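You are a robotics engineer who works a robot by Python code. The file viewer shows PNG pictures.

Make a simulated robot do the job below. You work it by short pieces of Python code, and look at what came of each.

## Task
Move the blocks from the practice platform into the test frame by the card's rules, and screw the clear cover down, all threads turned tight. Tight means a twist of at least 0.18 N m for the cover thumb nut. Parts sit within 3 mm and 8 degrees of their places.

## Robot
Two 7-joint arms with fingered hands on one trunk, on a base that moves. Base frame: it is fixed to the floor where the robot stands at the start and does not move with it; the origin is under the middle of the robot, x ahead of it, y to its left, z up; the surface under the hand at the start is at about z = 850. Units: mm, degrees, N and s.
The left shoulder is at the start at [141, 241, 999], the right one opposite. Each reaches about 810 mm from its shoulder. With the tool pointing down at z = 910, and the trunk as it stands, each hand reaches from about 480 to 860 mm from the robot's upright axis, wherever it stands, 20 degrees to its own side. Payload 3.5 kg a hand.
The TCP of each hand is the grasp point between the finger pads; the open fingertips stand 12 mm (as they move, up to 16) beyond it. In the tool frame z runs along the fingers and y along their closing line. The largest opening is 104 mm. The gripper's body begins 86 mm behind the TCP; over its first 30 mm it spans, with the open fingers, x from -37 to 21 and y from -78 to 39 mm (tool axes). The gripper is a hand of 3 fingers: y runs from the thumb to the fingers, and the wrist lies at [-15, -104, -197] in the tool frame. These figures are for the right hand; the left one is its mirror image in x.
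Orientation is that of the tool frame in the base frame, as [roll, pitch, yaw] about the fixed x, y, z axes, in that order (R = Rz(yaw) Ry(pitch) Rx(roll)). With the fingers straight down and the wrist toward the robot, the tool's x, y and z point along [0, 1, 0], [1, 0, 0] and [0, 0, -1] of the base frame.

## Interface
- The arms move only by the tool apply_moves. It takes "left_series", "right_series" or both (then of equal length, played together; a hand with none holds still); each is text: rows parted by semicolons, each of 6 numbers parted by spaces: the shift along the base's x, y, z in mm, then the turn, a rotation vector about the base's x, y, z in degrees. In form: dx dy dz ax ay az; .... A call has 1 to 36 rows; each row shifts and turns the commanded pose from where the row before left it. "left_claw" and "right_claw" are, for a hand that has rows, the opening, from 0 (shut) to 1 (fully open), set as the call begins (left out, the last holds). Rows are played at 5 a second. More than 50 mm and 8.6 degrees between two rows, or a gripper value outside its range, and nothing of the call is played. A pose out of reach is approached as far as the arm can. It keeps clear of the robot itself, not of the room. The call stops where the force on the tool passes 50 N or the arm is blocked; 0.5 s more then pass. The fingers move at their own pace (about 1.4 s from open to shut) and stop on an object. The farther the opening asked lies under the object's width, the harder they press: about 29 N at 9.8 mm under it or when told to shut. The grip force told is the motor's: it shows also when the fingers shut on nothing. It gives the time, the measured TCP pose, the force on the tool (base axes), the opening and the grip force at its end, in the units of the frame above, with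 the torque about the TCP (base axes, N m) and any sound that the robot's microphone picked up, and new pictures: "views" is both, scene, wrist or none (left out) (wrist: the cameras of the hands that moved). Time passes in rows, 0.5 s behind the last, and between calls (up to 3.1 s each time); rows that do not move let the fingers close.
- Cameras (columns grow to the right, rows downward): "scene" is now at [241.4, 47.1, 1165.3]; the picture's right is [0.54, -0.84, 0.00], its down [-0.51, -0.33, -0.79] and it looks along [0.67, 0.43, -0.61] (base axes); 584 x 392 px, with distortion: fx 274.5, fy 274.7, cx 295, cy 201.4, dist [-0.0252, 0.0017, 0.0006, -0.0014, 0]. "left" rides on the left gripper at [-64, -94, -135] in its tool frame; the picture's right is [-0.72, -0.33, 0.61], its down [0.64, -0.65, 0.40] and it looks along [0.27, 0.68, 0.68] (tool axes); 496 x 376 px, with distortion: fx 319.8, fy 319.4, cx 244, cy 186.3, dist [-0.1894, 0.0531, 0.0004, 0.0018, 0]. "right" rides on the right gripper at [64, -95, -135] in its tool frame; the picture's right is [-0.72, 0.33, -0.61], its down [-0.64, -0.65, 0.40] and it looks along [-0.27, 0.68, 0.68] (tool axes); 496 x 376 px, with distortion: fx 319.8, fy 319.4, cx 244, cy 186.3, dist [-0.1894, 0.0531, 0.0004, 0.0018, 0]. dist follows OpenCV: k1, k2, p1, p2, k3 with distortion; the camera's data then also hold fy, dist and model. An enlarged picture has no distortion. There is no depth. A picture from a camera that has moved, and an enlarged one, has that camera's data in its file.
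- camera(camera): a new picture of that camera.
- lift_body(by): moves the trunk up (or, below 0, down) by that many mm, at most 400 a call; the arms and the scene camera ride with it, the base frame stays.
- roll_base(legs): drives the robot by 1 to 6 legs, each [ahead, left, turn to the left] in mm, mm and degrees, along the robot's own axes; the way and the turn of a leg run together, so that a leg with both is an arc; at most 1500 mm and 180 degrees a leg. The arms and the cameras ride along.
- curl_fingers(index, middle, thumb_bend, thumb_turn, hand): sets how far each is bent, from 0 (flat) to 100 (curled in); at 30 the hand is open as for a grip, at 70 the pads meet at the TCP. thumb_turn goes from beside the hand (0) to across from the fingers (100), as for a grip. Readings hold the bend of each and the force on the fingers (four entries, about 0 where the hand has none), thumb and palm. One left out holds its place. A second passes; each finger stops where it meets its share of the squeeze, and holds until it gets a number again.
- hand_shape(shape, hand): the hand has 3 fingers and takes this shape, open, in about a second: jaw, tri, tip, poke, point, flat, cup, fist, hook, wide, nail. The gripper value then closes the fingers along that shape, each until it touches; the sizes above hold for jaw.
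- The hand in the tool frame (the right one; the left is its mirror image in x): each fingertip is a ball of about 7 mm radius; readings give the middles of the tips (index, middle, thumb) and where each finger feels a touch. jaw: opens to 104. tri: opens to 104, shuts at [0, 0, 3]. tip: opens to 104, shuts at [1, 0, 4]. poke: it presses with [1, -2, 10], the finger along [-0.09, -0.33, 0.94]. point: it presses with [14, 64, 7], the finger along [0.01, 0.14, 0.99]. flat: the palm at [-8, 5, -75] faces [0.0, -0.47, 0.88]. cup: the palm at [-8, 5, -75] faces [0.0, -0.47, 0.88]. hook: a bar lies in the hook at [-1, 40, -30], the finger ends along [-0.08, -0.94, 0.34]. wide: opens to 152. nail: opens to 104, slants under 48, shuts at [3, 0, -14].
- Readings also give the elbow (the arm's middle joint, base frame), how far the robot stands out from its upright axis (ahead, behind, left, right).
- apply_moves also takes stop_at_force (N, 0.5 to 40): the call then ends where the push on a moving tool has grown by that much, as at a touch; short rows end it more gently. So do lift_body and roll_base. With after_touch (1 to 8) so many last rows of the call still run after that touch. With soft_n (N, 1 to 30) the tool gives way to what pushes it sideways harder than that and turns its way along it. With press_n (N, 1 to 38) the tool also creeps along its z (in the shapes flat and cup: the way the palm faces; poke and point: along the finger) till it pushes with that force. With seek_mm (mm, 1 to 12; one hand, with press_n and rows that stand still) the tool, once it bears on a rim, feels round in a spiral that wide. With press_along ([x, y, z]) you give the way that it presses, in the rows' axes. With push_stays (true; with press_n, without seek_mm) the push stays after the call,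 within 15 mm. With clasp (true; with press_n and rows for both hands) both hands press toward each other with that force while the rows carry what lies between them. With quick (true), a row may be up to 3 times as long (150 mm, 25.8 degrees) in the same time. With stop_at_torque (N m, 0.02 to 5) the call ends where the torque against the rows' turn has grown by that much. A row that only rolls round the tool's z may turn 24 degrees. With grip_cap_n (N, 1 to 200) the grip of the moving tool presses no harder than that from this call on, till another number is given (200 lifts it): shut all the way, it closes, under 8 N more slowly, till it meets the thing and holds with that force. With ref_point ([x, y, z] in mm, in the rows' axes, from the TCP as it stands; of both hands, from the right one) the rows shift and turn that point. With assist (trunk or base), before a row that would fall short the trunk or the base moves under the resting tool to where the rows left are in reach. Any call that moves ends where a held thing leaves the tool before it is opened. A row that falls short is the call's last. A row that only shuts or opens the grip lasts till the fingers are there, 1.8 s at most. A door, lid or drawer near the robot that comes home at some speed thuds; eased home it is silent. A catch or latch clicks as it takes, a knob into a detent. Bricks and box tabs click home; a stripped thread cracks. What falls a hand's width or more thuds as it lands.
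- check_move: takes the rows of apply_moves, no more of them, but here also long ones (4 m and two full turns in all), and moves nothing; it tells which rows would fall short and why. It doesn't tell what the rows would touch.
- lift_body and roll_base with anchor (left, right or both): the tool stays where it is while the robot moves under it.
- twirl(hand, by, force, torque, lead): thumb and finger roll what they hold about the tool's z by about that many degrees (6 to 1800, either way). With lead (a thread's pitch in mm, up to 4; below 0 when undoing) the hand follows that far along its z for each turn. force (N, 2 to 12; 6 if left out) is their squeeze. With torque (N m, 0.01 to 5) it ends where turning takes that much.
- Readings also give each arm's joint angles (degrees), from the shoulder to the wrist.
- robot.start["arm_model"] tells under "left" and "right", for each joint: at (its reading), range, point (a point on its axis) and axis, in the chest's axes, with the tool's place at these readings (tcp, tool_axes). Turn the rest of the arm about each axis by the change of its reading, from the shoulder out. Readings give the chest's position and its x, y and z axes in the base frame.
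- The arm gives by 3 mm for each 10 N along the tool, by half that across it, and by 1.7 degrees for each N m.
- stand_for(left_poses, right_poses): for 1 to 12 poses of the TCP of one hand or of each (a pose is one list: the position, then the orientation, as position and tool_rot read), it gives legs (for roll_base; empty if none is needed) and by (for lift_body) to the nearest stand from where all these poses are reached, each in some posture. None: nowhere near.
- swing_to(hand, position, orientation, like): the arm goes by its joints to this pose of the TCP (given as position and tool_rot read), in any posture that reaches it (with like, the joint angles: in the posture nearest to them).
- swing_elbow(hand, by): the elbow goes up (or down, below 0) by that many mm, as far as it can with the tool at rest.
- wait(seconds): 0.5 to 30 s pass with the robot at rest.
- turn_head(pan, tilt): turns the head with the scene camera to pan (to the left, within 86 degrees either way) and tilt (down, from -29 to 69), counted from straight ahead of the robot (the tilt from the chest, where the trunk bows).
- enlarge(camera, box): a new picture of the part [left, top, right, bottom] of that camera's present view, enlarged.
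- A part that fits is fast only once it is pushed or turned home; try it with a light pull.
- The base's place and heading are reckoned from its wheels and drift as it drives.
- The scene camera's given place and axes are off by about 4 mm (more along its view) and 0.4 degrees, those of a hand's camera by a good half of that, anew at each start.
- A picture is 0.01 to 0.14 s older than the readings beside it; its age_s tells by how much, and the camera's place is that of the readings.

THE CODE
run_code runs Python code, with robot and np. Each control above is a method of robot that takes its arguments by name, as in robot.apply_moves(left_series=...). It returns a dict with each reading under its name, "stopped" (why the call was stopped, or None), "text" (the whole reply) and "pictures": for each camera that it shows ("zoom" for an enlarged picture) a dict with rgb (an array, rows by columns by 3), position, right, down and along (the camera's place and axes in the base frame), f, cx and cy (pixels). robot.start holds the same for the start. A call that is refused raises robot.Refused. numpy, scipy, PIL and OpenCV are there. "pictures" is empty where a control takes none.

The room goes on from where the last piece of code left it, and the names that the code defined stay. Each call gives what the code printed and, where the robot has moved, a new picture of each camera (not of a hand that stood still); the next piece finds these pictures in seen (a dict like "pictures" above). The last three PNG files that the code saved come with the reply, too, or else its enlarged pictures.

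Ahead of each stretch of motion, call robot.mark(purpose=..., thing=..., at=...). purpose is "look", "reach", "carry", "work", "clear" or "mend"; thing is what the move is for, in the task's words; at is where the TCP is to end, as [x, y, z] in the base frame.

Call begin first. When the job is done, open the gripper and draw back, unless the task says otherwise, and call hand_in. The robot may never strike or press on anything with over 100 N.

Request:
begin()

```text
The code runs in /workdir/runs/start0.
time: 0.0
left_position: [364.3, 447.3, 1167.8]
left_tool_rot: [-180.0, 0.0, 90.0]
left_force: [-0.8, 0.4, -0.8]
left_ft_torque: [-0.02, 0.0, 0.01]
left_gripper_width: 103.5
left_finger_force: 0.1
left_shape: jaw
left_bend: [30.0, 30.0, 30.0, 97.0]
left_finger forces: [0.0, 0.0, 0.0, 0.1, 0.1, 0.0]
left_fingertips: [[-6.5, 57.9, 2.4], [11.3, 59.5, 3.5], [-0.1, -58.5, 1.5]]
left_joint angles: [38.4, 111.8, 42.0, 91.9, 112.7, -110.1, 17.2]
left_elbow: [120.1, 512.7, 1130.4]
right_position: [471.5, 32.3, 1259.3]
right_tool_rot: [180.0, 0.0, 90.0]
right_force: [0.5, -0.5, 0.5]
right_ft_torque: [0.02, -0.01, 0.02]
right_gripper_width: 103.5
right_finger_force: 0.1
right_shape: jaw
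right_bend: [30.0, 30.0, 30.0, 97.0]
right_finger forces: [0.1, 0.0, 0.0, 0.0, 0.0, 0.0]
right_fingertips: [[5.9, 58.1, 2.6], [-11.6, 59.4, 4.9], [-0.1, -58.7, 1.9]]
right_joint angles: [167.7, -11.8, -70.4, 33.5, 89.1, -115.2, 48.5]
right_elbow: [290.2, -153.0, 1247.6]
trunk travel left (down, up): [-100.0, 654.0]
robot x, y, heading: [1.3, -3.1, 0.0]
stands out: [547.0, 240.0, 580.0, 303.0]
chest position: [122.1, -0.6, 1006.3]
chest axes: [[0.9404, 0.0, -0.3401], [0.0, 1.0, 0.0], [0.3401, 0.0, 0.9404]]
head pan, tilt: [32.5, 37.5]
at 0 s; pictures: scene, right, left
```

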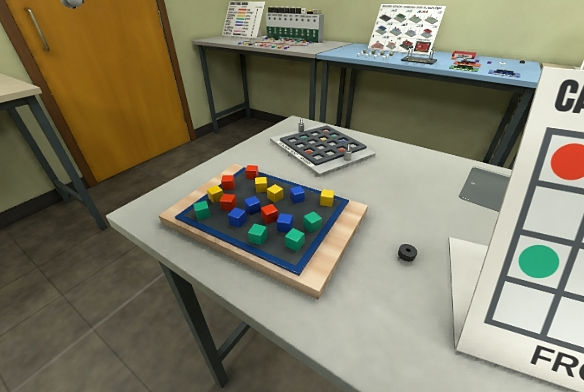

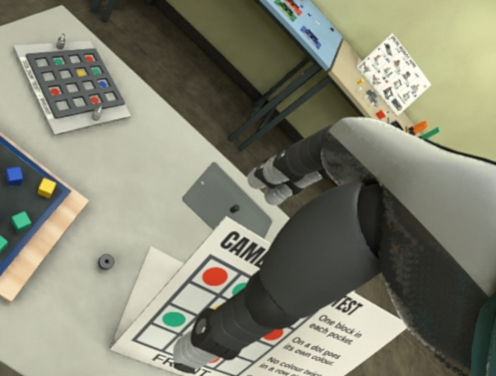

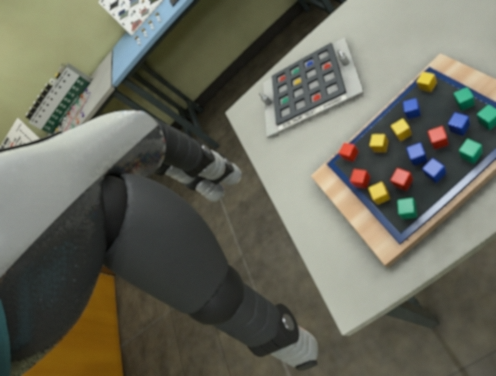

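```python
import numpy as np, cv2
from PIL import Image
print(robot.start.keys())
for k,v in robot.start['pictures'].items():
    print(k,{a:(b if a!='rgb' else b.shape) for a,b in v.items()})
print(robot.start['arm_model'])
def save(p,name):
    Image.fromarray(p['rgb'] if isinstance(p,dict) else p).save(name)
S0=robot.start['pictures']
z=robot.enlarge(camera='scene',box=[255,105,395,199]); print(z['text']); Zf=z['pictures']['zoom']; save(Zf,'frame.png')
z=robot.enlarge(camera='scene',box=[150,150,380,304]); Zp=z['pictures']['zoom']; save(Zp,'plat.png')
print({a:(b if a!='rgb' else b.shape) for a,b in Zp.items()})
```

```text
dict_keys(['stopped', 'text', 'time', 'left_position', 'left_tool_rot', 'left_force', 'left_ft_torque', 'left_gripper_width', 'left_finger_force', 'left_shape', 'left_bend', 'left_finger forces', 'left_fingertips', 'left_joint angles', 'left_elbow', 'right_position', 'right_tool_rot', 'right_force', 'right_ft_torque', 'right_gripper_width', 'right_finger_force', 'right_shape', 'right_bend', 'right_finger forces', 'right_fingertips', 'right_joint angles', 'right_elbow', 'trunk travel left (down, up)', 'robot x, y, heading', 'stands out', 'chest position', 'chest axes', 'head pan, tilt', 'pictures', 'arm_model'])
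scene {'position': array([ 241.4,   47.1, 1165.3]), 'right': array([ 0.5373, -0.8434,  0.    ]), 'down': array([-0.513 , -0.3269, -0.7937]), 'along': array([ 0.6694,  0.4265, -0.6083]), 'f': 274.5, 'cx': 295.0, 'cy': 201.4, 'fy': 274.7, 'dist': array([-0.0252,  0.0017,  0.0006, -0.0014,  0.    ]), 'model': 'radial', 'age_s': 0.034, 'rgb': (392, 584, 3)}
right {'position': array([ 376.6,   97.9, 1394.4]), 'right': array([ 0.327 , -0.7192,  0.613 ]), 'down': array([-0.6528, -0.6409, -0.4038]), 'along': array([ 0.6834, -0.2682, -0.6791]), 'f': 319.8, 'cx': 244.0, 'cy': 186.3, 'fy': 319.4, 'dist': array([-0.1894,  0.0531,  0.0004,  0.0018,  0.    ]), 'model': 'radial', 'age_s': 0.042, 'rgb': (376, 496, 3)}
left {'position': array([ 270.5,  381.7, 1304.2]), 'right': array([-0.3255, -0.7203, -0.6126]), 'down': array([-0.6535,  0.6396, -0.4048]), 'along': array([ 0.6833,  0.2685, -0.6789]), 'f': 319.8, 'cx': 244.0, 'cy': 186.3, 'fy': 319.4, 'dist': array([-0.1894,  0.0531,  0.0004,  0.0018,  0.    ]), 'model': 'radial', 'age_s': 0.032, 'rgb': (376, 496, 3)}
{'left': {'at': [38.39, 111.76, 42.05, 91.86, 112.72, -110.07, 17.25], 'range': [[-66.0, 170.0], [-23.0, 147.0], [-147.0, 147.0], [2.0, 144.0], [-164.0, 164.0], [-115.0, 115.0], [-172.0, 172.0]], 'point': [[20.0, 173.5, 0.0], [20.0, 240.5, 0.0], [-0.8, 324.6, 26.3], [-43.8, 513.5, 114.9], [-32.1, 515.1, 207.7], [6.3, 462.5, 385.5], [52.4, 462.5, 355.4]], 'axis': [[0.0, -1.0, 0.0], [0.7838, 0.0, 0.621], [0.2302, -0.9288, -0.2905], [0.9532, 0.2753, -0.1247], [-0.2032, 0.2783, -0.9388], [-0.1617, -0.9551, -0.2481], [-0.8373, -0.0002, 0.5467]], 'slides': [False, False, False, False, False, False, False], 'tcp': [171.6, 447.4, 235.4], 'tool_axes': [[-0.0004, 1.0, -0.0001], [0.9405, 0.0004, 0.3397], [0.3397, 0.0, -0.9405]]}, 'right':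 {'at': [167.67, -11.75, -70.39, 33.46, 89.14, -115.17, 48.51], 'range': [[-66.0, 170.0], [-23.0, 147.0], [-147.0, 147.0], [2.0, 144.0], [-164.0, 164.0], [-115.0, 115.0], [-172.0, 172.0]], 'point': [[20.0, -173.5, 0.0], [20.0, -240.5, 0.0], [38.9, -222.1, 86.5], [72.5, -152.6, 285.1], [82.0, -111.0, 368.5], [76.6, 17.4, 507.4], [122.6, 17.4, 477.4]], 'axis': [[0.0, -1.0, 0.0], [0.9769, 0.0, -0.2136], [0.2091, 0.2037, 0.9564], [-0.9057, -0.3286, 0.268], [-0.0289, 0.6784, 0.7341], [0.4093, -0.662, 0.6279], [0.8377, -0.0001, -0.5462]], 'slides': [False, False, False, False, False, False, False], 'tcp': [241.9, 32.5, 357.5], 'tool_axes': [[-0.0003, 1.0, -0.0006], [0.9403, 0.0004, 0.3403], [0.3403, -0.0004, -0.9403]]}}
4.13 times; it has an f, cx and cy of its own
{'position': array([ 241.4,   47.1, 1165.3]), 'right': array([ 0.5373, -0.8434,  0.    ]), 'down': array([-0.513 , -0.3269, -0.7937]), 'along': array([ 0.6694,  0.4265, -0.6083]), 'f': 691.8, 'cx': 368.1, 'cy': 130.6, 'age_s': 0.034, 'rgb': (391, 584, 3)}
at 0 s; pictures: frame.png, plat.png
```

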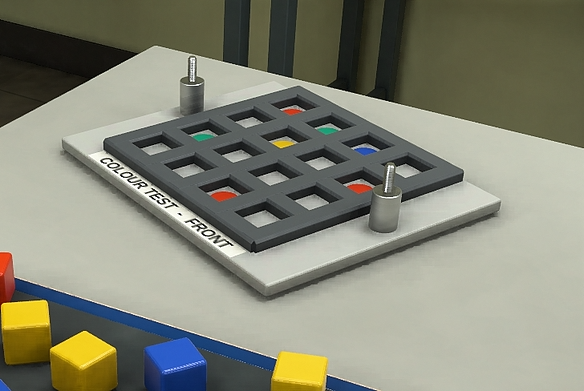

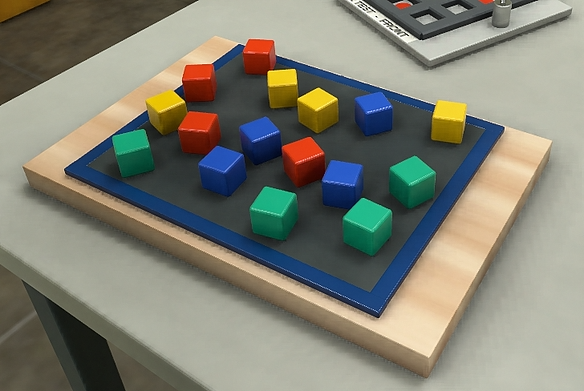

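```python
robot.mark(purpose='look',thing='card',at=[471.5,32.3,1259.3])
r=robot.turn_head(pan=-8,tilt=30); print(r['text'])
S1=r['pictures']['scene']
z=robot.enlarge(camera='right',box=[100,130,420,376]); save(z['pictures']['zoom'],'a.png')
```

```text
time: 1.5
left_position: [364.3, 447.3, 1167.7]
left_tool_rot: [-180.0, 0.0, 90.0]
left_force: [-0.1, 0.1, -0.3]
left_ft_torque: [0.0, 0.0, 0.01]
left_gripper_width: 103.5
left_finger_force: 0.1
left_shape: jaw
left_bend: [30.0, 30.0, 30.0, 97.0]
left_finger forces: [0.1, 0.0, 0.0, 0.0, 0.0, 0.0]
left_fingertips: [[-6.5, 57.9, 2.4], [11.3, 59.5, 3.5], [-0.1, -58.5, 1.5]]
left_joint angles: [38.4, 111.8, 42.0, 91.9, 112.7, -110.1, 17.2]
left_elbow: [120.1, 512.7, 1130.4]
right_position: [471.4, 32.3, 1259.3]
right_tool_rot: [180.0, 0.0, 90.0]
right_force: [0.1, -0.8, 0.4]
right_ft_torque: [-0.01, 0.03, 0.04]
right_gripper_width: 103.5
right_finger_force: 0.1
right_shape: jaw
right_bend: [30.0, 30.0, 30.0, 97.0]
right_finger forces: [0.1, 0.0, 0.0, 0.0, 0.1, 0.0]
right_fingertips: [[5.9, 58.1, 2.6], [-11.6, 59.4, 4.9], [-0.1, -58.7, 1.9]]
right_joint angles: [167.7, -11.8, -70.4, 33.5, 89.1, -115.2, 48.5]
right_elbow: [290.2, -153.0, 1247.6]
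trunk travel left (down, up): [-100.0, 654.0]
robot x, y, heading: [1.3, -3.1, 0.0]
stands out: [547.0, 240.0, 580.0, 303.0]
chest position: [122.1, -0.6, 1006.3]
chest axes: [[0.9404, 0.0, -0.3401], [0.0, 1.0, 0.0], [0.3401, 0.0, 0.9404]]
head pan, tilt: [-8.0, 30.0]
at 1 s; pictures: scene, a.png
```

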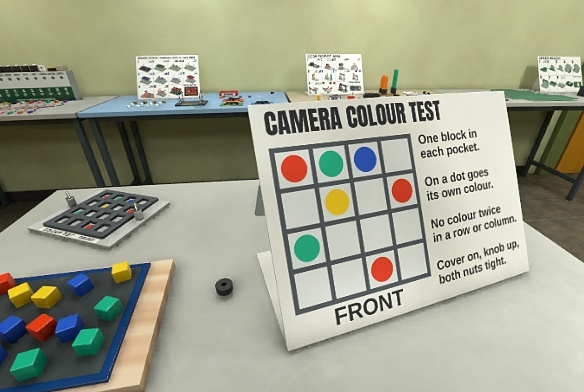

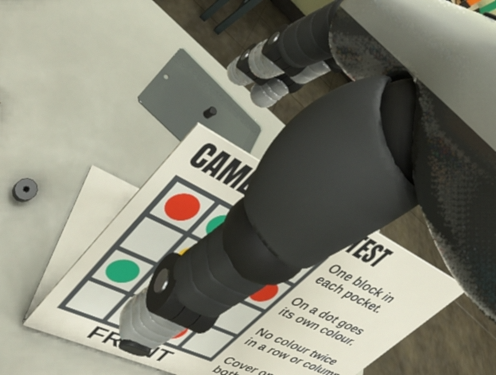

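```python
z=robot.enlarge(camera='scene',box=[245,80,545,360]); save(z['pictures']['zoom'],'a.png')
z=robot.enlarge(camera='right',box=[170,130,330,250]); Zrc=z['pictures']['zoom']; save(Zrc,'b.png')
z=robot.enlarge(camera='right',box=[0,10,170,140]); Zrf=z['pictures']['zoom']; save(Zrf,'c.png')
```

```text
at 1 s; pictures: a.png, b.png, c.png
```

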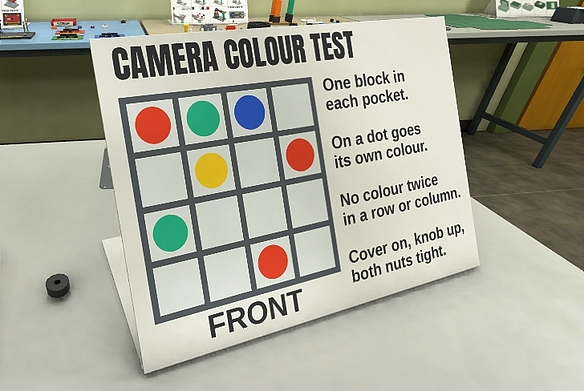

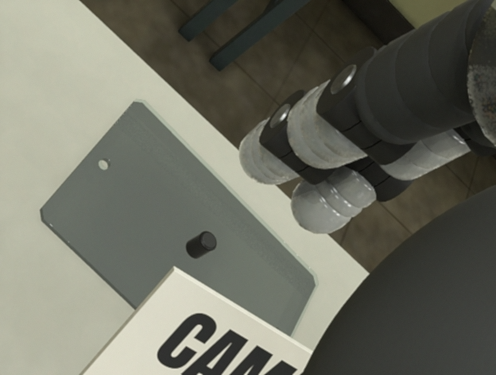

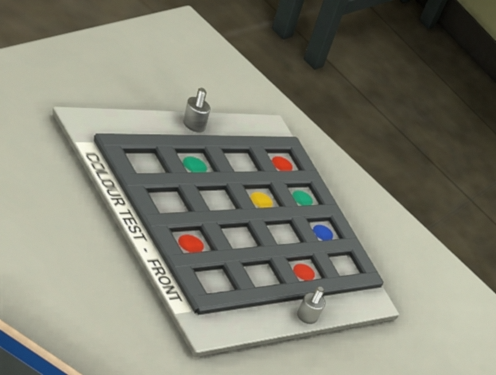

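```python
lib='''
import numpy as np, cv2
from PIL import Image, ImageDraw
from scipy.spatial.transform import Rotation as Rot
from scipy.optimize import least_squares
def Kof(p):
    return np.array([[p['f'],0,p['cx']],[0,p.get('fy',p['f']),p['cy']],[0,0,1.]])
def Rof(p): return np.array([p['right'],p['down'],p['along']])
def ray(p,u,v):
    d=p.get('dist',np.zeros(5))
    xy=cv2.undistortPointsIter(np.array([[[u,v]]],float),Kof(p),np.array(d,float),None,None,(3,50,1e-9))[0,0]
    w=Rof(p).T@np.array([xy[0],xy[1],1.]); return w/np.linalg.norm(w)
def proj(p,P):
    P=np.atleast_2d(np.array(P,float)); C=(P-p['position'])@Rof(p).T
    x=C[:,0]/C[:,2]; y=C[:,1]/C[:,2]
    k1,k2,p1,p2,k3=p.get('dist',np.zeros(5))
    r2=x*x+y*y; s=1+k1*r2+k2*r2*r2+k3*r2**3
    xd=x*s+2*p1*x*y+p2*(r2+2*x*x); yd=y*s+p1*(r2+2*y*y)+2*p2*x*y
    return np.stack([p['f']*xd+p['cx'],p.get('fy',p['f'])*yd+p['cy']],1)
def onz(p,u,v,z):
    w=ray(p,u,v); o=p['position']; return o+w*(z-o[2])/w[2]
def tri(obs):
    A=np.zeros((3,3));b=np.zeros(3)
    rs=[]
    for p,u,v in obs:
        w=ray(p,u,v);M=np.eye(3)-np.outer(w,w);A+=M;b+=M@p['position'];rs.append((M,p['position']))
    X=np.linalg.solve(A,b)
    return X,[round(float(np.linalg.norm(M@(X-o))),2) for M,o in rs]
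def save(p,name,s=1):
    a=p['rgb'] if isinstance(p,dict) else p
    if s!=1: a=cv2.resize(a,None,fx=s,fy=s,interpolation=cv2.INTER_CUBIC)
    Image.fromarray(a).save(name)
def ortho(p,x0,x1,y0,y1,z,s):
    # top view: up=+x, left=+y
    xs=np.arange(x1,x0,-1/s); ys=np.arange(y1,y0,-1/s)
    X,Y=np.meshgrid(xs,ys,indexing='ij')
    uv=proj(p,np.stack([X.ravel(),Y.ravel(),np.full(X.size,z)],1)).astype(np.float32)
    return cv2.remap(p['rgb'],uv[:,0].reshape(X.shape),uv[:,1].reshape(X.shape),cv2.INTER_CUBIC)
'''
open('lib.py','w').write(lib); exec(lib)
np.set_printoptions(precision=2,suppress=True)
def zoom(cam,box):
    return robot.enlarge(camera=cam,box=[int(round(b)) for b in box])['pictures']['zoom']
Zlf=zoom('left',[245,30,385,136]); save(Zlf,'a.png',2)
Zlp=zoom('left',[300,70,496,230]); save(Zlp,'b.png',2)
save(Zf,'c.png',2)
```

```text
at 1 s; pictures: a.png, b.png, c.png
```

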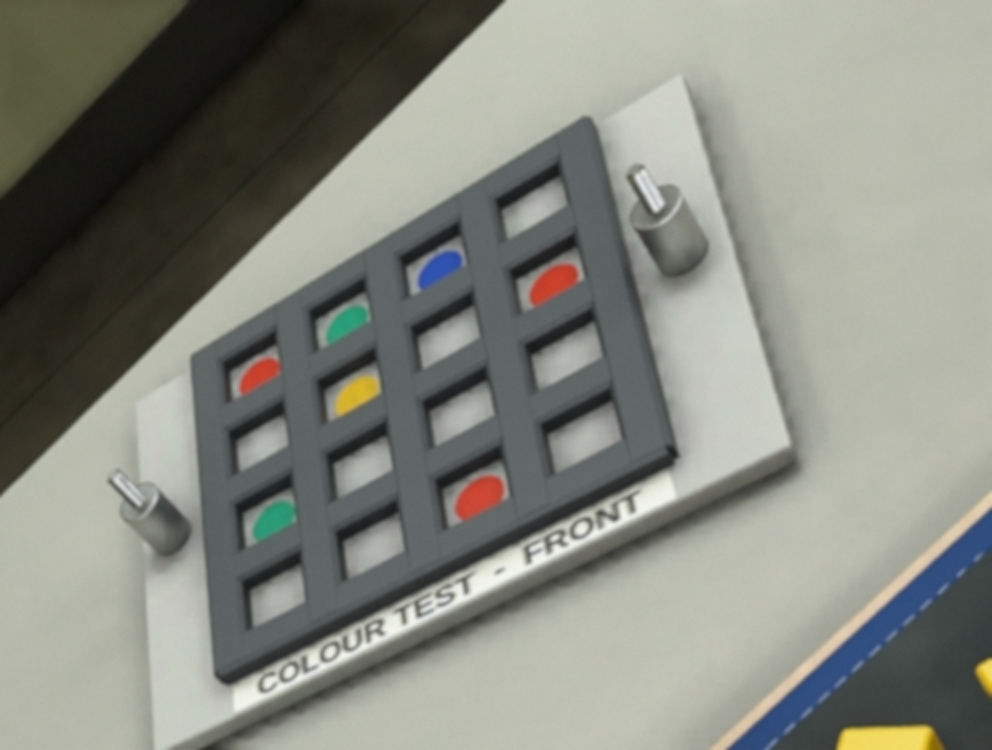

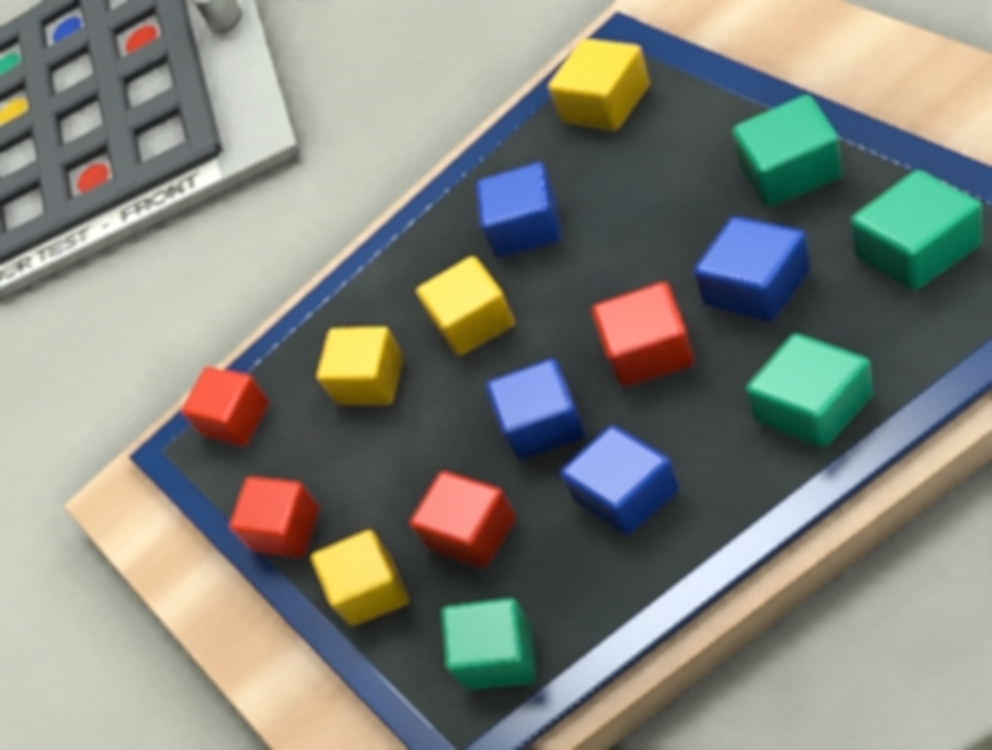

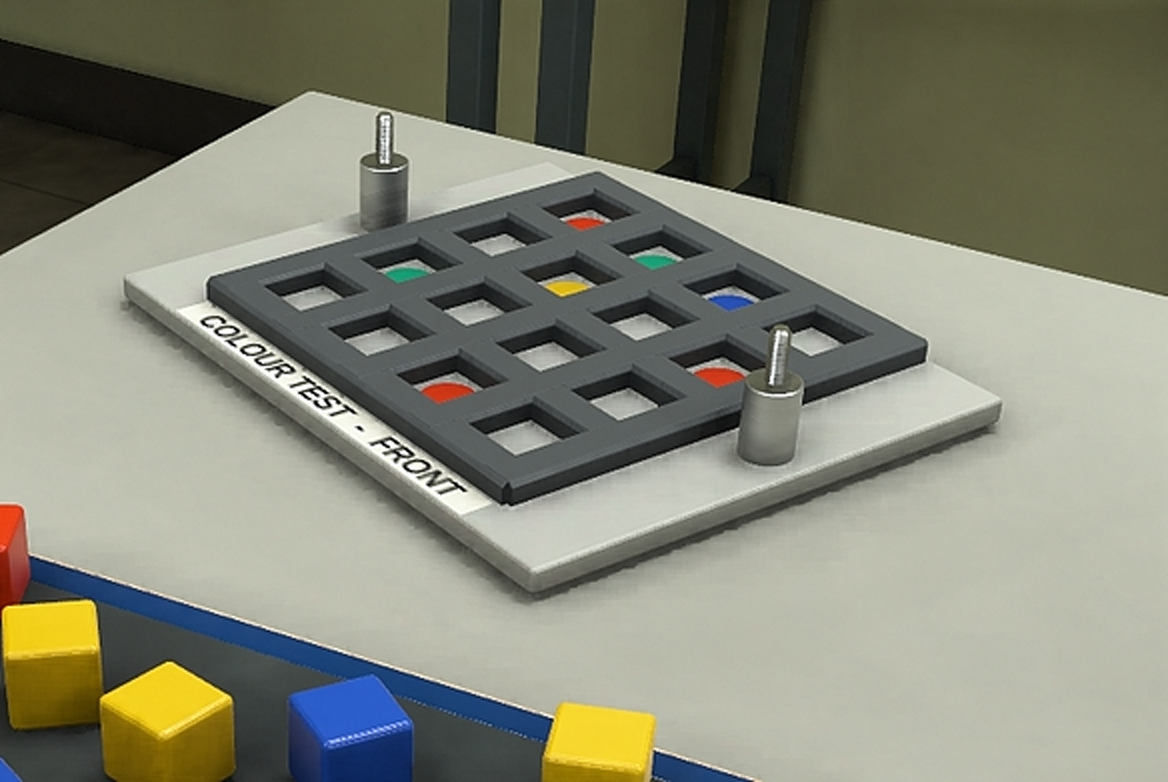

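```python
def h(p,u,v,s=2): return (p,(u+.5)/s-.5,(v+.5)/s-.5)
for n,o in dict(studA=[h(Zf,385,114),h(Zlf,115,473),(Zrf,201,90)],studB=[h(Zf,781,328),h(Zlf,635,169),(Zrf,321,290)],
  shA=[h(Zf,385,161),h(Zlf,140,501),(Zrf,198,108)],shB=[h(Zf,775,383),h(Zlf,657,207),(Zrf,315,303)],
  FR=[h(Zf,533,573),h(Zlf,792,447),(Zrf,196,352)],BR=[h(Zf,1002,400),h(Zlf,682,75),(Zrf,399,315)],FL=[h(Zf,123,277),(Zrf,53,109)],
  gBR=[h(Zf,927,346),h(Zlf,591,116),(Zrf,383,281)],gFL=[h(Zf,207,278),h(Zlf,219,672),(Zrf,96,135)],gBL=[h(Zf,597,172),h(Zlf,192,355),(Zrf,297,138)],gFR=[h(Zf,508,484),h(Zlf,671,446),(Zrf,197,307)],
  tab=[h(Zf,311,91),(Zrf,189,6)],
  nut=[(S0['scene'],407,249),(S0['right'],106,261),(S1,224,284)],
  ytop=[(Zp,450,108),h(Zlp,598,69)],gtop=[(Zp,274,200),h(Zlp,808,377)],rtop=[(Zp,259,46),h(Zlp,218,394)],
  ).items(): print(n,*tri(o))
o=[ortho(p,300,950,-350,650,850,1) for p in (S0['scene'],S0['right'],S0['left'])]
save(o[0],'a.png');save(o[1],'b.png');save(o[2],'c.png')
```

```text
studA [853.79 410.67 900.17] [6.0, 3.79, 4.64]
studB [777.94 240.59 900.42] [6.21, 4.33, 5.15]
shA [853.47 410.19 884.17] [5.87, 4.46, 5.81]
shB [777.5 240.2 884.4] [6.06, 4.63, 5.44]
FR [689.55 265.68 862.08] [5.82, 3.68, 3.91]
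BR [844.32 196.18 862.68] [6.23, 4.49, 5.17]
FL [775.67 459.9  859.69] [5.41, 5.41]
gBR [855.64 223.96 868.38] [6.49, 3.96, 3.99]
gFL [776.73 426.61 869.46] [6.61, 3.65, 5.09]
gBL [918.84 364.55 868.58] [6.84, 4.05, 6.01]
gFR [714.22 287.26 869.94] [5.76, 3.55, 3.33]
tab [969.89 514.27 849.18] [5.88, 5.88]
nut [563.26  52.14 865.91] [4.29, 3.89, 0.54]
ytop [586.82 200.48 900.92] [3.29, 3.29]
gtop [456.3  244.21 899.06] [3.3, 3.3]
rtop [584.81 361.35 898.65] [3.82, 3.82]
at 1 s; pictures: a.png, b.png, c.png
```

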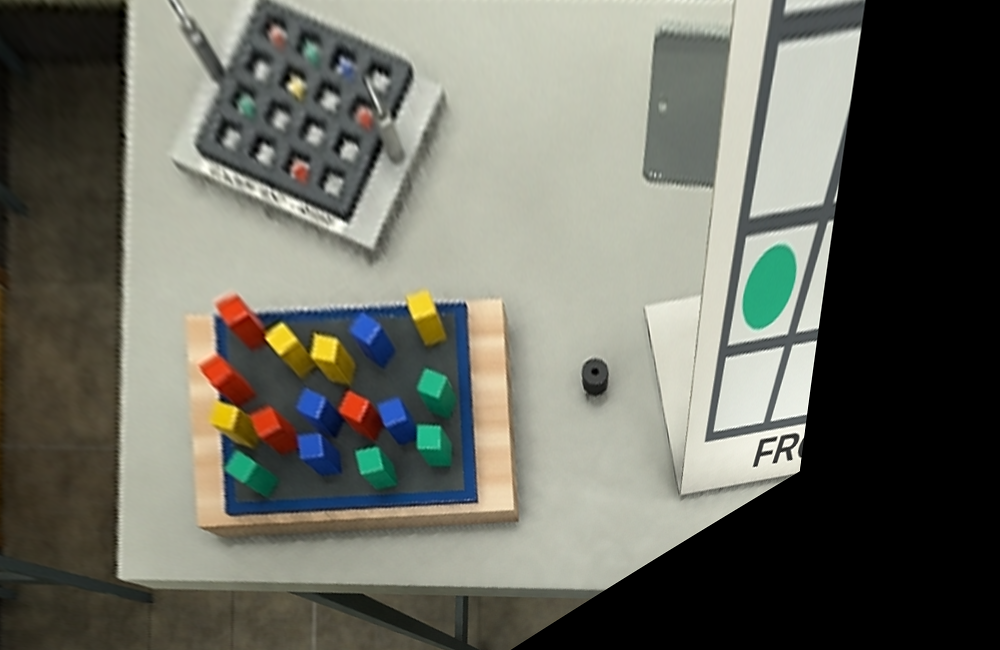

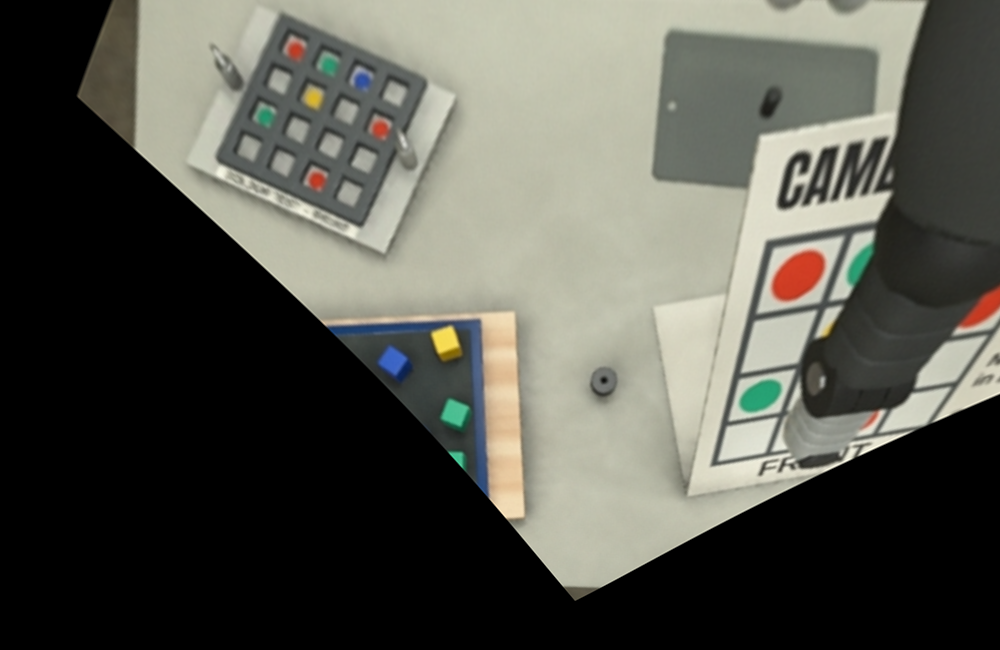

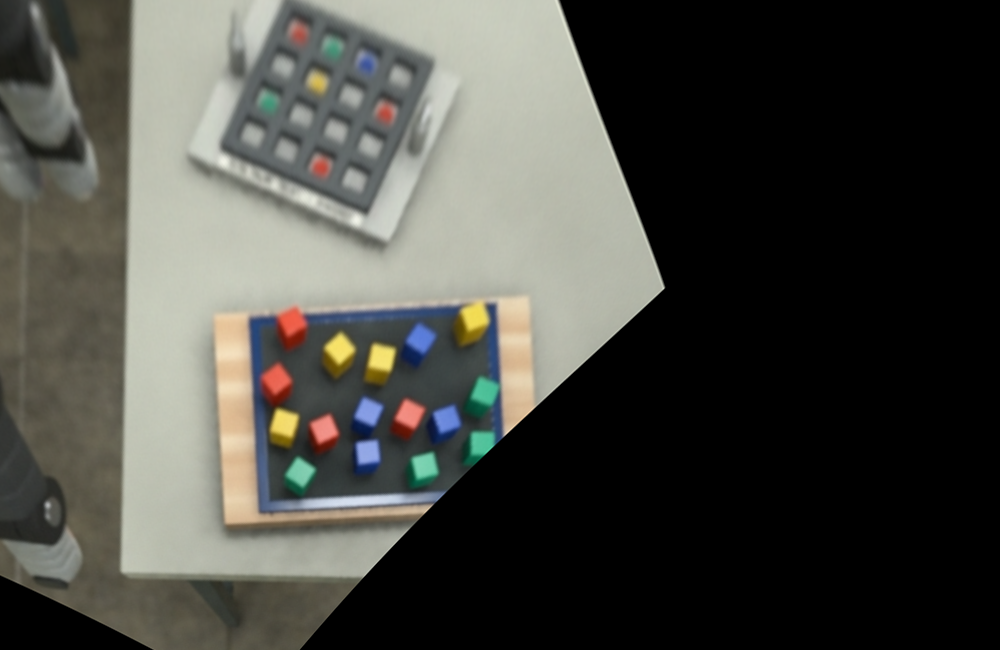

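```python
sc=S0['scene']
for n,(u,v) in dict(otherleg=(105,228),doorbot=(90,187),doorbot2=(192,150),leg=(222,385),legb=(250,322),back1=(216,132),back2=(248,118)).items(): print(n,onz(sc,u,v,0))
print('other table corner',onz(sc,41,88,850),onz(sc,0,72,850),onz(sc,0,100,850))
print('left leg',onz(S0['left'],436,325,0))
print('card TL',tri([(S1,247,101),(S0['right'],226,215),(sc,542,65)]),'BL',tri([(S1,288,351),(S0['right'],111,351),(sc,456,349)]),'TR',tri([(S1,505,91),(S0['right'],404,323)]),'BR',onz(S1,529,269,850))
print('table right',onz(S1,584,262,850),onz(S1,528,222,850),'far',onz(S1,150,184,850),onz(S1,255,180,850))
def pose(x,y,z,yaw): return [x,y,z,180,0,90+yaw]
P=[pose(456,244,895,0),pose(455,350,895,-20),pose(480,190,895,20),pose(590,200,895,0),pose(890,350,880,-24),pose(845,255,880,-24),pose(790,400,880,-24),pose(740,300,880,-24)]
print(robot.stand_for(left_poses=P)['text'])
P=[pose(456,244,895,-45),pose(455,350,895,-80),pose(480,190,895,-20),pose(590,200,895,0),pose(890,350,880,-24),pose(845,255,880,-24),pose(790,400,880,-24),pose(740,300,880,-24)]
print(robot.stand_for(left_poses=P)['text'])
P=[pose(456,244,895,-45),pose(455,350,895,-80),pose(480,190,895,-45),pose(590,200,895,-45),pose(890,350,880,-24),pose(845,255,880,-24),pose(790,400,880,-24),pose(740,300,880,-24)]
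print(robot.stand_for(left_poses=P)['text'])
print(robot.stand_for(left_poses=[pose(843,-118,870,-30),pose(815,325,900,-50),pose(853,410,900,0)])['text'])
```

```text
otherleg [ 656.2  1718.88    0.  ]
doorbot [ 840.94 2272.34    0.  ]
doorbot2 [1671.7  2090.86    0.  ]
leg [423.3  486.76   0.  ]
legb [673.01 559.08   0.  ]
back1 [2086.23 2201.83    0.  ]
back2 [2573.11 2179.43    0.  ]
other table corner [ 679.41 1623.73  850.  ] [ 702.69 2205.74  850.  ] [ 521.03 1574.4   850.  ]
left leg [423.83 480.5    0.  ]
card TL (array([ 600.14,   -3.75, 1117.21]), [1.49, 3.57, 4.2]) BL (array([450.74, -32.42, 859.84]), [1.1, 5.44, 4.35]) TR (array([ 669.51, -408.91, 1113.92]), [2.46, 2.46]) BR [ 537.59 -453.82  850.  ]
table right [ 537.46 -568.35  850.  ] [ 662.93 -576.22  850.  ] far [967.39 282.51 850.  ] [952.18   1.39 850.  ]
legs: [[225.0, 150.0, 0.0], [0.0, 0.0, -60.0]]
by: 400.0
legs: [[225.0, 225.0, 0.0], [0.0, 0.0, -60.0]]
by: 400.0
legs: [[225.0, 75.0, 0.0], [0.0, 0.0, -60.0]]
by: 300.0
legs: [[150.0, 0.0, 0.0], [0.0, 0.0, -30.0]]
by: 100.0
at 1 s; pictures: scene
```

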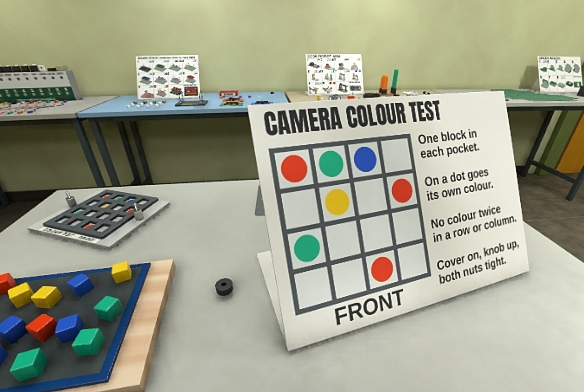

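```python
AM=robot.start['arm_model']
def fk(side,q):
    m=AM[side]; R=np.eye(3); t=np.zeros(3); pts=[]
    for i in range(7):
        p=np.array(m['point'][i]);a=np.array(m['axis'][i]);a=a/np.linalg.norm(a)
        pts.append(R@p+t)
        Ri=Rot.from_rotvec(a*np.radians(q[i]-m['at'][i])).as_matrix()
        t=t+R@(p-Ri@p); R=R@Ri
    return R@np.array(m['tcp'])+t, R@np.array(m['tool_axes']).T, pts
def Rtool(yaw): return Rot.from_euler('xyz',[180,0,90+yaw],degrees=True).as_matrix()
def chestT(bx,by,hd,cx=122.1,cz=1006.3,bow=19.9):
    Rz=Rot.from_euler('z',hd,degrees=True).as_matrix()
    return np.array([bx,by,0])+Rz@np.array([cx,0,cz]), Rz@Rot.from_euler('y',bow,degrees=True).as_matrix()
def ik(side,ch,P,R,q0):
    m=AM[side]; rg=np.array(m['range']); Pc=ch[1].T@(np.array(P)-ch[0]); Rc=ch[1].T@R
    mid=rg.mean(1); half=(rg[:,1]-rg[:,0])/2
    def f(q):
        p,r,_=fk(side,q)
        return np.r_[(p-Pc),Rot.from_matrix(r@Rc.T).as_rotvec()*200,0.6*((q-mid)/half)**5]
    s=least_squares(f,np.clip(q0,rg[:,0]+.5,rg[:,1]-.5),bounds=(rg[:,0],rg[:,1]),max_nfev=60)
    q=s.x
    return q,np.linalg.norm(s.fun[:6]),np.minimum(q-rg[:,0],rg[:,1]-q)
qL=np.array(AM['left']['at'])
import time
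pts=[(456,244,895),(455,350,895),(480,190,895),(590,200,895),(585,360,895)]
pk=[(890,350,880),(845,255,880),(790,400,880),(740,300,880)]
for name,ch,hd in [('side now',chestT(450,900,-90),-90),('side up',chestT(450,830,-90,0,1200,0),-90),('diag now',chestT(200,720,-50),-50),('diag up',chestT(230,700,-50,0,1200,0),-50)]:
    print(name)
    for P in pts:
        out=[]
        for y in (-150,-120,-90,-60,-30,0):
            q,e,mg=ik('left',ch,P,Rtool(y),qL); out.append('%4.0f'%mg.min() if e<1 else '   -')
        print(P,*out)
    for P in pk:
        out=[]
        for y in (-114,-24):
            q,e,mg=ik('left',ch,P,Rtool(y),qL); out.append('%4.0f'%mg.min() if e<1 else '   -')
        print(P,*out,q.round())
```

```text
side now
(456, 244, 895)    -    -    -    -    -    -
(455, 350, 895)    -    -    -    -    -    -
(480, 190, 895)    -    -    -    -    -    -
(590, 200, 895)    -    0    -    -    -    -
(585, 360, 895)   13   13    8    -    -    -
(890, 350, 880)   44   23 [-12. 124.  30. 111.  78. -84. 108.]
(845, 255, 880)   24   12 [-38. 135.  55.  87.  77. -89. 103.]
(790, 400, 880)   19   17 [-14. 130.  40. 127.  86. -92. 128.]
(740, 300, 880)   28    6 [-38. 141.  62. 101.  81. -98. 121.]
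side up
(456, 244, 895)   26   34   26    -    -    -
(455, 350, 895)   45   45    -    -    -    -
(480, 190, 895)    -   26   22    -    -    -
(590, 200, 895)   19   44   40   28    -    -
(585, 360, 895)   46   35   25    -    -    -
(890, 350, 880)   53   16 [ 39.  50. -40.  95.  23. -99.  89.]
(845, 255, 880)   53   22 [ 56.  33. -49.  66.  19. -93.  85.]
(790, 400, 880)   33   17 [ 78.  54. -99. 111.  47. -98. 127.]
(740, 300, 880)   54    7 [  52.   28.  -52.   83.   17. -108.   97.]
diag now
(456, 244, 895)    -    -    -    -    -    -
(455, 350, 895)    -    -    -    -    -    -
(480, 190, 895)    -    -    -    -    -    -
(590, 200, 895)    -    -    -    -    -    -
(585, 360, 895)    2    6    6    -    -    -
(890, 350, 880)    -    4 [-49. 143.  70.  76.  74. -71.  69.]
(845, 255, 880)    -    - [-63. 147.  90.  78.  59. -74.  73.]
(790, 400, 880)   16   10 [-38. 137.  63. 107.  73. -78.  90.]
(740, 300, 880)    1    - [-60. 147.  90.  97.  62. -89.  89.]
diag up
(456, 244, 895)    7   17   23    -    -    -
(455, 350, 895)   34   37   39    -    -    -
(480, 190, 895)    -    -    -    -    -    -
(590, 200, 895)    -    -   16    -    -    -
(585, 360, 895)   38   51   47   39    -    -
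(890, 350, 880)    -    - [ 73.   4. -33.  11.  11. -51.  37.]
(845, 255, 880)    -    - [ 75.  -2. -69.  11.  35. -46.  54.]
(790, 400, 880)   42   34 [ 56.  28. -58.  78.  25. -81.  66.]
(740, 300, 880)    -   29 [ 62.   6. -56.  52.  17. -77.  65.]
at 1 s; pictures: none, as the robot has not moved
```

```python
def rodr(a,th):
    K=np.array([[0,-a[2],a[1]],[a[2],0,-a[0]],[-a[1],a[0],0]]); return np.eye(3)+np.sin(th)*K+(1-np.cos(th))*K@K
MD={s:dict(p=np.array(AM[s]['point']),a=np.array([np.array(a)/np.linalg.norm(a) for a in AM[s]['axis']]),at=np.array(AM[s]['at']),rg=np.array(AM[s]['range']),tcp=np.array(AM[s]['tcp']),R=np.array(AM[s]['tool_axes']).T) for s in AM}
def fkj(side,q):
    m=MD[side];R=np.eye(3);t=np.zeros(3);ps=[];As=[]
    for i in range(7):
        p=m['p'][i];a=m['a'][i];ps.append(R@p+t);As.append(R@a)
        Ri=rodr(a,np.radians(q[i]-m['at'][i]));t=t+R@(p-Ri@p);R=R@Ri
    P=R@m['tcp']+t; ps=np.array(ps);As=np.array(As)
    return P,R@m['R'],np.vstack([np.cross(As,P-ps).T,As.T*200]),ps
def ik2(side,ch,P,R,q0,n=40):
    m=MD[side];rg=m['rg'];Pc=ch[1].T@(np.array(P)-ch[0]);Rc=ch[1].T@R;q=np.array(q0,float)
    for it in range(n):
        p,r,J,ps=fkj(side,q); e=np.r_[Pc-p,cv2.Rodrigues(Rc@r.T)[0].ravel()*200]
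        Ji=J.T@np.linalg.inv(J@J.T+100*np.eye(6))
        g=(np.exp(-(q-rg[:,0])/20)-np.exp(-(rg[:,1]-q)/20))*0.25*(it<n-6)
        dq=np.degrees(Ji@e+(np.eye(7)-Ji@J)@g); dq*=min(1,20/np.abs(dq).max())
        q=np.clip(q+dq,rg[:,0],rg[:,1])
    mg=np.minimum(q-rg[:,0],rg[:,1]-q)
    return q,np.linalg.norm(e),mg,(ch[1]@ps.T).T+ch[0]
qN=np.array([40,45,-40,90,20,-90,80.])
for cz in (1200,1300,1400):
  for yaw in (-45,0,45):
    print('cz',cz,'yaw',yaw,' cols y=-100..500')
    for x in (300,400,500,600,700):
        out=[]
        for y in range(-100,501,100):
            q,e,mg,ps=ik2('left',chestT(0,0,0,0,cz,0),(x,y,890),Rtool(yaw),qN); out.append('%3.0f/%d'%(mg.min(),mg.argmin()+1) if e<2 else '    -')
        print(x,*out)
```

```text
cz 1200 yaw -45  cols y=-100..500
300  27/4  12/4   3/4   3/4  11/4  24/2  29/2
400  32/2  32/4  24/4  24/4  30/4  44/4  49/5
500  26/2  43/2  49/4  49/4  55/4  54/6  43/6
600     -  29/2  43/2  54/2  49/4  14/4     -
700     -     -     -     -     -     -     -
cz 1200 yaw 0  cols y=-100..500
300   7/6   6/6   2/4     -     -   8/4  25/4
400  20/6  19/6  20/4  14/4  16/4  25/4  41/4
500  16/2  31/6  33/6  37/4  39/4  47/4  63/4
600     -  24/2  41/2  48/6  54/6  59/6  41/4
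700     -     -     -     -     -     -     -
cz 1200 yaw 45  cols y=-100..500
300     -     -   6/6   3/4     -   2/4  14/4
400   3/2  11/6  12/6  10/6  13/6  22/4  32/4
500     -  12/6  12/6  14/6  19/6  29/6  40/6
600     -     -  24/6  24/6  29/6  37/6  47/6
700     -     -     -     -     -     -     -
cz 1300 yaw -45  cols y=-100..500
300  33/2  24/4  17/4  16/4  23/4  36/4  14/5
400  30/2  43/4  35/4  35/4  41/4  55/4  51/5
500  22/2  40/2  54/2  60/4  67/4  60/4  19/4
600     -  17/2  36/2  41/4  25/4     -     -
700     -     -     -     -     -     -     -
cz 1300 yaw 0  cols y=-100..500
300  15/6  16/6  15/4   9/4  11/4  21/4  36/4
400  19/2  27/6  31/4  26/4  28/4  36/4  52/4
500  12/2  31/2  44/6  48/4  50/4  59/4  67/4
600     -  17/2  35/2  48/2  57/2  48/4     -
700     -     -     -     -     -     -     -
cz 1300 yaw 45  cols y=-100..500
300     -   7/2  11/6   3/6  12/4  16/4  26/4
400   0/2   2/6   3/6   9/6  21/6  33/4  43/4
500     -  14/2  17/6  21/6  29/6  40/6  52/6
600     -     -  15/2  34/2  42/6  49/4  30/4
700     -     -     -     -     -     -     -
cz 1400 yaw -45  cols y=-100..500
300  31/2  42/4  35/4  35/4  41/4  30/3  46/3
400  25/2  43/2  53/4  53/4  59/4  55/5  40/4
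500   7/2  31/2  46/2  57/2  53/4  28/4     -
600     -     -     -     -     -     -     -
700     -     -     -     -     -     -     -
cz 1400 yaw 0  cols y=-100..500
300  18/2  35/6  34/4  29/4  30/4  39/4  54/4
400  14/2  33/2  48/6  44/4  46/4  54/4  70/4
500     -  24/2  41/2  54/2  64/2  64/4  41/4
600     -     -  12/4  34/4  29/4     -     -
700     -     -     -     -     -     -     -
cz 1400 yaw 45  cols y=-100..500
300     -  14/6  17/6  20/6  31/6  34/4  44/4
400     -  16/2  20/6  25/6  35/6  48/6  61/4
500     -     -  25/2  37/6  44/6  54/6  53/4
600     -     -     -     -     -     -     -
700     -     -     -     -     -     -     -
at 1 s; pictures: none, as the robot has not moved
```

```python
robot.mark(purpose='reach',thing='blocks (raise the trunk to working height)',at=[364,447,1468])
r=robot.lift_body(by=300); print(r['text'])
V1={c:robot.camera(camera=c)['pictures'][c] for c in ('scene','right','left')}
print({c:V1[c]['position'] for c in V1})
```

```text
time: 3.0
left_position: [359.0, 446.7, 1226.2]
left_tool_rot: [179.4, 0.1, 90.0]
left_force: [-0.2, 0.1, 0.7]
left_ft_torque: [0.0, -0.05, 0.01]
left_gripper_width: 103.5
left_finger_force: 0.0
left_shape: jaw
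left_bend: [30.0, 30.0, 30.0, 97.0]
left_finger forces: [0.0, 0.0, 0.0, 0.0, 0.0, 0.0]
left_fingertips: [[-6.5, 57.9, 2.4], [11.3, 59.5, 3.5], [-0.1, -58.5, 1.5]]
left_joint angles: [34.6, 115.7, 37.3, 89.0, 114.9, -105.1, 14.9]
left_elbow: [97.0, 506.4, 1195.1]
right_position: [466.2, 29.8, 1316.7]
right_tool_rot: [179.6, -0.4, 89.7]
right_force: [-1.0, 0.2, 1.2]
right_ft_torque: [-0.02, -0.03, 0.0]
right_gripper_width: 103.5
right_finger_force: 0.1
right_shape: jaw
right_bend: [30.0, 30.0, 30.0, 97.0]
right_finger forces: [0.0, 0.0, 0.1, 0.0, 0.0, 0.0]
right_fingertips: [[5.9, 58.1, 2.6], [-11.6, 59.4, 4.9], [-0.1, -58.7, 1.9]]
right_joint angles: [165.8, -18.9, -68.5, 15.9, 82.7, -113.8, 37.7]
right_elbow: [252.7, -117.0, 1291.3]
the right upper arm leant on something, up to 27 N
trunk travel left (down, up): [-149.0, 605.0]
robot x, y, heading: [1.3, -3.1, 0.0]
stands out: [541.0, 240.0, 573.0, 307.0]
chest position: [100.4, 0.8, 1054.7]
chest axes: [[0.9601, 0.0, -0.2795], [0.0, 1.0, 0.0], [0.2795, 0.0, 0.9601]]
head pan, tilt: [-7.7, 30.2]
stops so far: 1
stopped: the arm was blocked (head on the other arm, ahead, 1.26 m up); the commanded pose is now the measured one
{'scene': array([ 229.7,  -12.2, 1228. ]), 'right': array([ 369.3,   94.8, 1451.8]), 'left': array([ 263.4,  382.5, 1361.1])}
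at 3 s; pictures: scene, right, left
```

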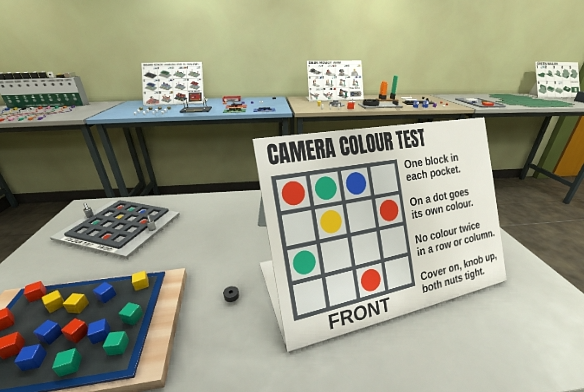

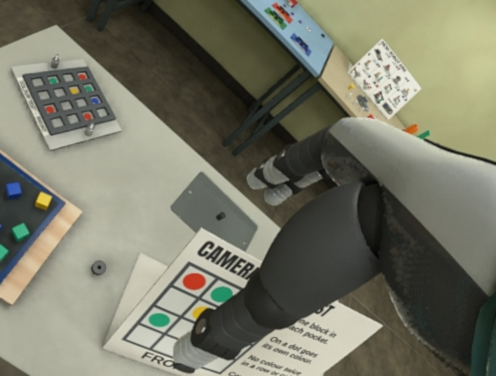

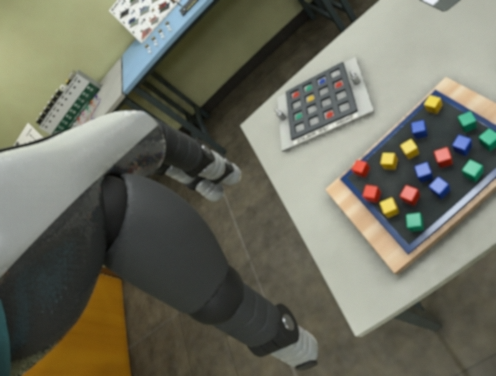

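```python
def rows2s(rows): return '; '.join(' '.join('%.3f'%v for v in r) for r in rows)
for d in ([-30,-400,-20],[-60,-400,-80]):
    rows=[list(np.array(d)/10)+[0,0,0]]*10
    print(robot.check_move(right_series=rows2s(rows))['text'])
ch=(np.array(r['chest position']),np.array(r['chest axes']).T)
q=np.array(r['right_joint angles'])
for i in range(1,11):
    q,e,mg,ps=ik2('right',ch,np.array(r['right_position'])+np.array([-30,-400,-20])*i/10,Rtool(0),q,15); print(q.round(),round(e,1),ps[3])
```

```text
right hand would fall short: row 10 (row 10: joint 1, 6 at its end (1 is at the shoulder); short by 20.0 mm and 0.0 degrees; another posture of the arm reaches the last pose; with assist the robot looks for a place from which the rows are in reach)
right fingertips at the last pose, as now bent (base frame): [[494.0, -364.0, 1294.0], [495.0, -381.0, 1293.0], [377.0, -370.0, 1295.0]]
every row is in reach
right fingertips at the last pose, as now bent (base frame): [[464.0, -364.0, 1234.0], [465.0, -381.0, 1233.0], [347.0, -370.0, 1235.0]]
[ 164.   -3.  -75.   41.   94. -114.   48.] 0.0 [ 275.15 -194.36 1305.05]
[ 164.    6.  -79.   52.  100. -113.   50.] 0.0 [ 274.96 -242.84 1309.13]
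[ 165.   14.  -81.   60.  102. -112.   50.] 0.0 [ 272.28 -282.99 1307.13]
[ 165.   20.  -81.   65.  103. -113.   49.] 0.0 [ 268.17 -317.95 1301.22]
[ 165.   26.  -81.   69.  103. -114.   46.] 0.0 [ 262.63 -348.79 1292.83]
[ 165.   32.  -81.   71.  102. -115.   43.] 0.0 [ 255.97 -375.84 1282.84]
[ 166.   37.  -82.   72.  102. -115.   39.] 2.3 [ 246.82 -399.41 1272.87]
[ 167.   42.  -84.   72.  101. -115.   34.] 5.5 [ 237.07 -419.28 1262.91]
[ 168.   46.  -85.   70.  100. -115.   28.] 9.2 [ 228.   -435.36 1253.38]
[ 169.   49.  -87.   68.   98. -115.   21.] 13.2 [ 220.26 -447.69 1244.98]
at 3 s; pictures: scene
```

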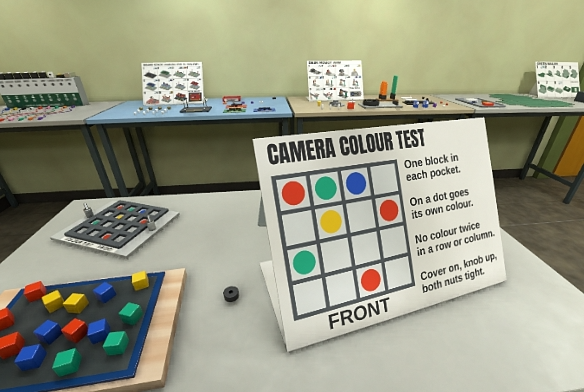

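```python
def brief(r,side='left'):
    keys=['time',side+'_position',side+'_tool_rot',side+'_force',side+'_ft_torque',side+'_gripper_width',side+'_finger_force',side+'_joint angles']
    print(' | '.join('%s %s'%(k.replace(side+'_',''),r[k]) for k in keys))
    known=('time','left_','right_','trunk travel','robot x','stands out','chest ','head pan')
    ex=[l for l in r['text'].split('\n') if not l.startswith(known)]
    if ex: print('   >>',' / '.join(ex))
robot.mark(purpose='mend',thing='right arm away from the head',at=[406,-370,1237])
rows=[list(np.array([-60,-400,-80])/10)+[0,0,0]]*10
r=robot.apply_moves(right_series=rows2s(rows)); brief(r,'right'); print(r['right_elbow'])
if r['stopped'] is None:
    V2={c:robot.camera(camera=c)['pictures'][c] for c in ('right',)}
    robot.mark(purpose='reach',thing='blocks (raise the trunk to working height)',at=[359,447,1476])
    r=robot.lift_body(by=250); print(r['text'])
    save(V2['right'],'a.png')
```

```text
time 5.7 | position [405.3, -369.1, 1237.2] | tool_rot [179.7, -0.5, 90.3] | force [0.3, 0.5, -0.4] | ft_torque [-0.02, 0.0, 0.0] | gripper_width 104.0 | finger_force 0.0 | joint angles [167.8, 62.3, -85.7, 90.7, 103.1, -115.1, 32.0]
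   >> right joints allow a turn about the tool's z of: [0.0, -70.0] / stops so far: 1
[197.8, -493.5, 1195.6]
time: 9.3
left_position: [360.0, 446.6, 1473.9]
left_tool_rot: [179.7, 0.0, 90.0]
left_force: [0.1, 0.3, 1.1]
left_ft_torque: [0.01, 0.01, -0.01]
left_gripper_width: 103.5
left_finger_force: 0.2
left_shape: jaw
left_bend: [30.0, 30.0, 30.0, 97.0]
left_finger forces: [0.0, 0.1, 0.0, 0.0, 0.0, 0.0]
left_fingertips: [[-6.5, 57.9, 2.4], [11.3, 59.5, 3.5], [-0.1, -58.5, 1.5]]
left_joint angles: [10.2, 124.0, 32.3, 80.7, 118.9, -91.5, 9.2]
left_elbow: [45.6, 481.4, 1484.7]
right_position: [406.3, -369.2, 1486.8]
right_tool_rot: [179.9, -0.4, 89.8]
right_force: [1.0, 0.7, -0.3]
right_ft_torque: [-0.02, 0.04, 0.01]
right_gripper_width: 104.0
right_finger_force: 0.1
right_shape: jaw
right_bend: [30.0, 30.0, 30.0, 97.0]
right_finger forces: [0.0, 0.1, 0.0, 0.1, 0.0, 0.0]
right_fingertips: [[5.9, 58.1, 2.6], [-11.6, 59.4, 4.9], [-0.1, -58.7, 1.9]]
right_joint angles: [135.9, 54.0, -68.8, 79.4, 88.7, -115.4, 26.0]
right_elbow: [181.4, -468.1, 1443.9]
trunk travel left (down, up): [-399.0, 355.0]
robot x, y, heading: [1.4, -3.1, 0.0]
stands out: [483.0, 240.0, 554.0, 537.0]
chest position: [23.4, 0.9, 1304.5]
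chest axes: [[0.998, 0.0, -0.0627], [0.0, 1.0, 0.0], [0.0627, 0.0, 0.998]]
head pan, tilt: [-8.0, 30.0]
stops so far: 1
at 9 s; pictures: scene, right, left, a.png
```

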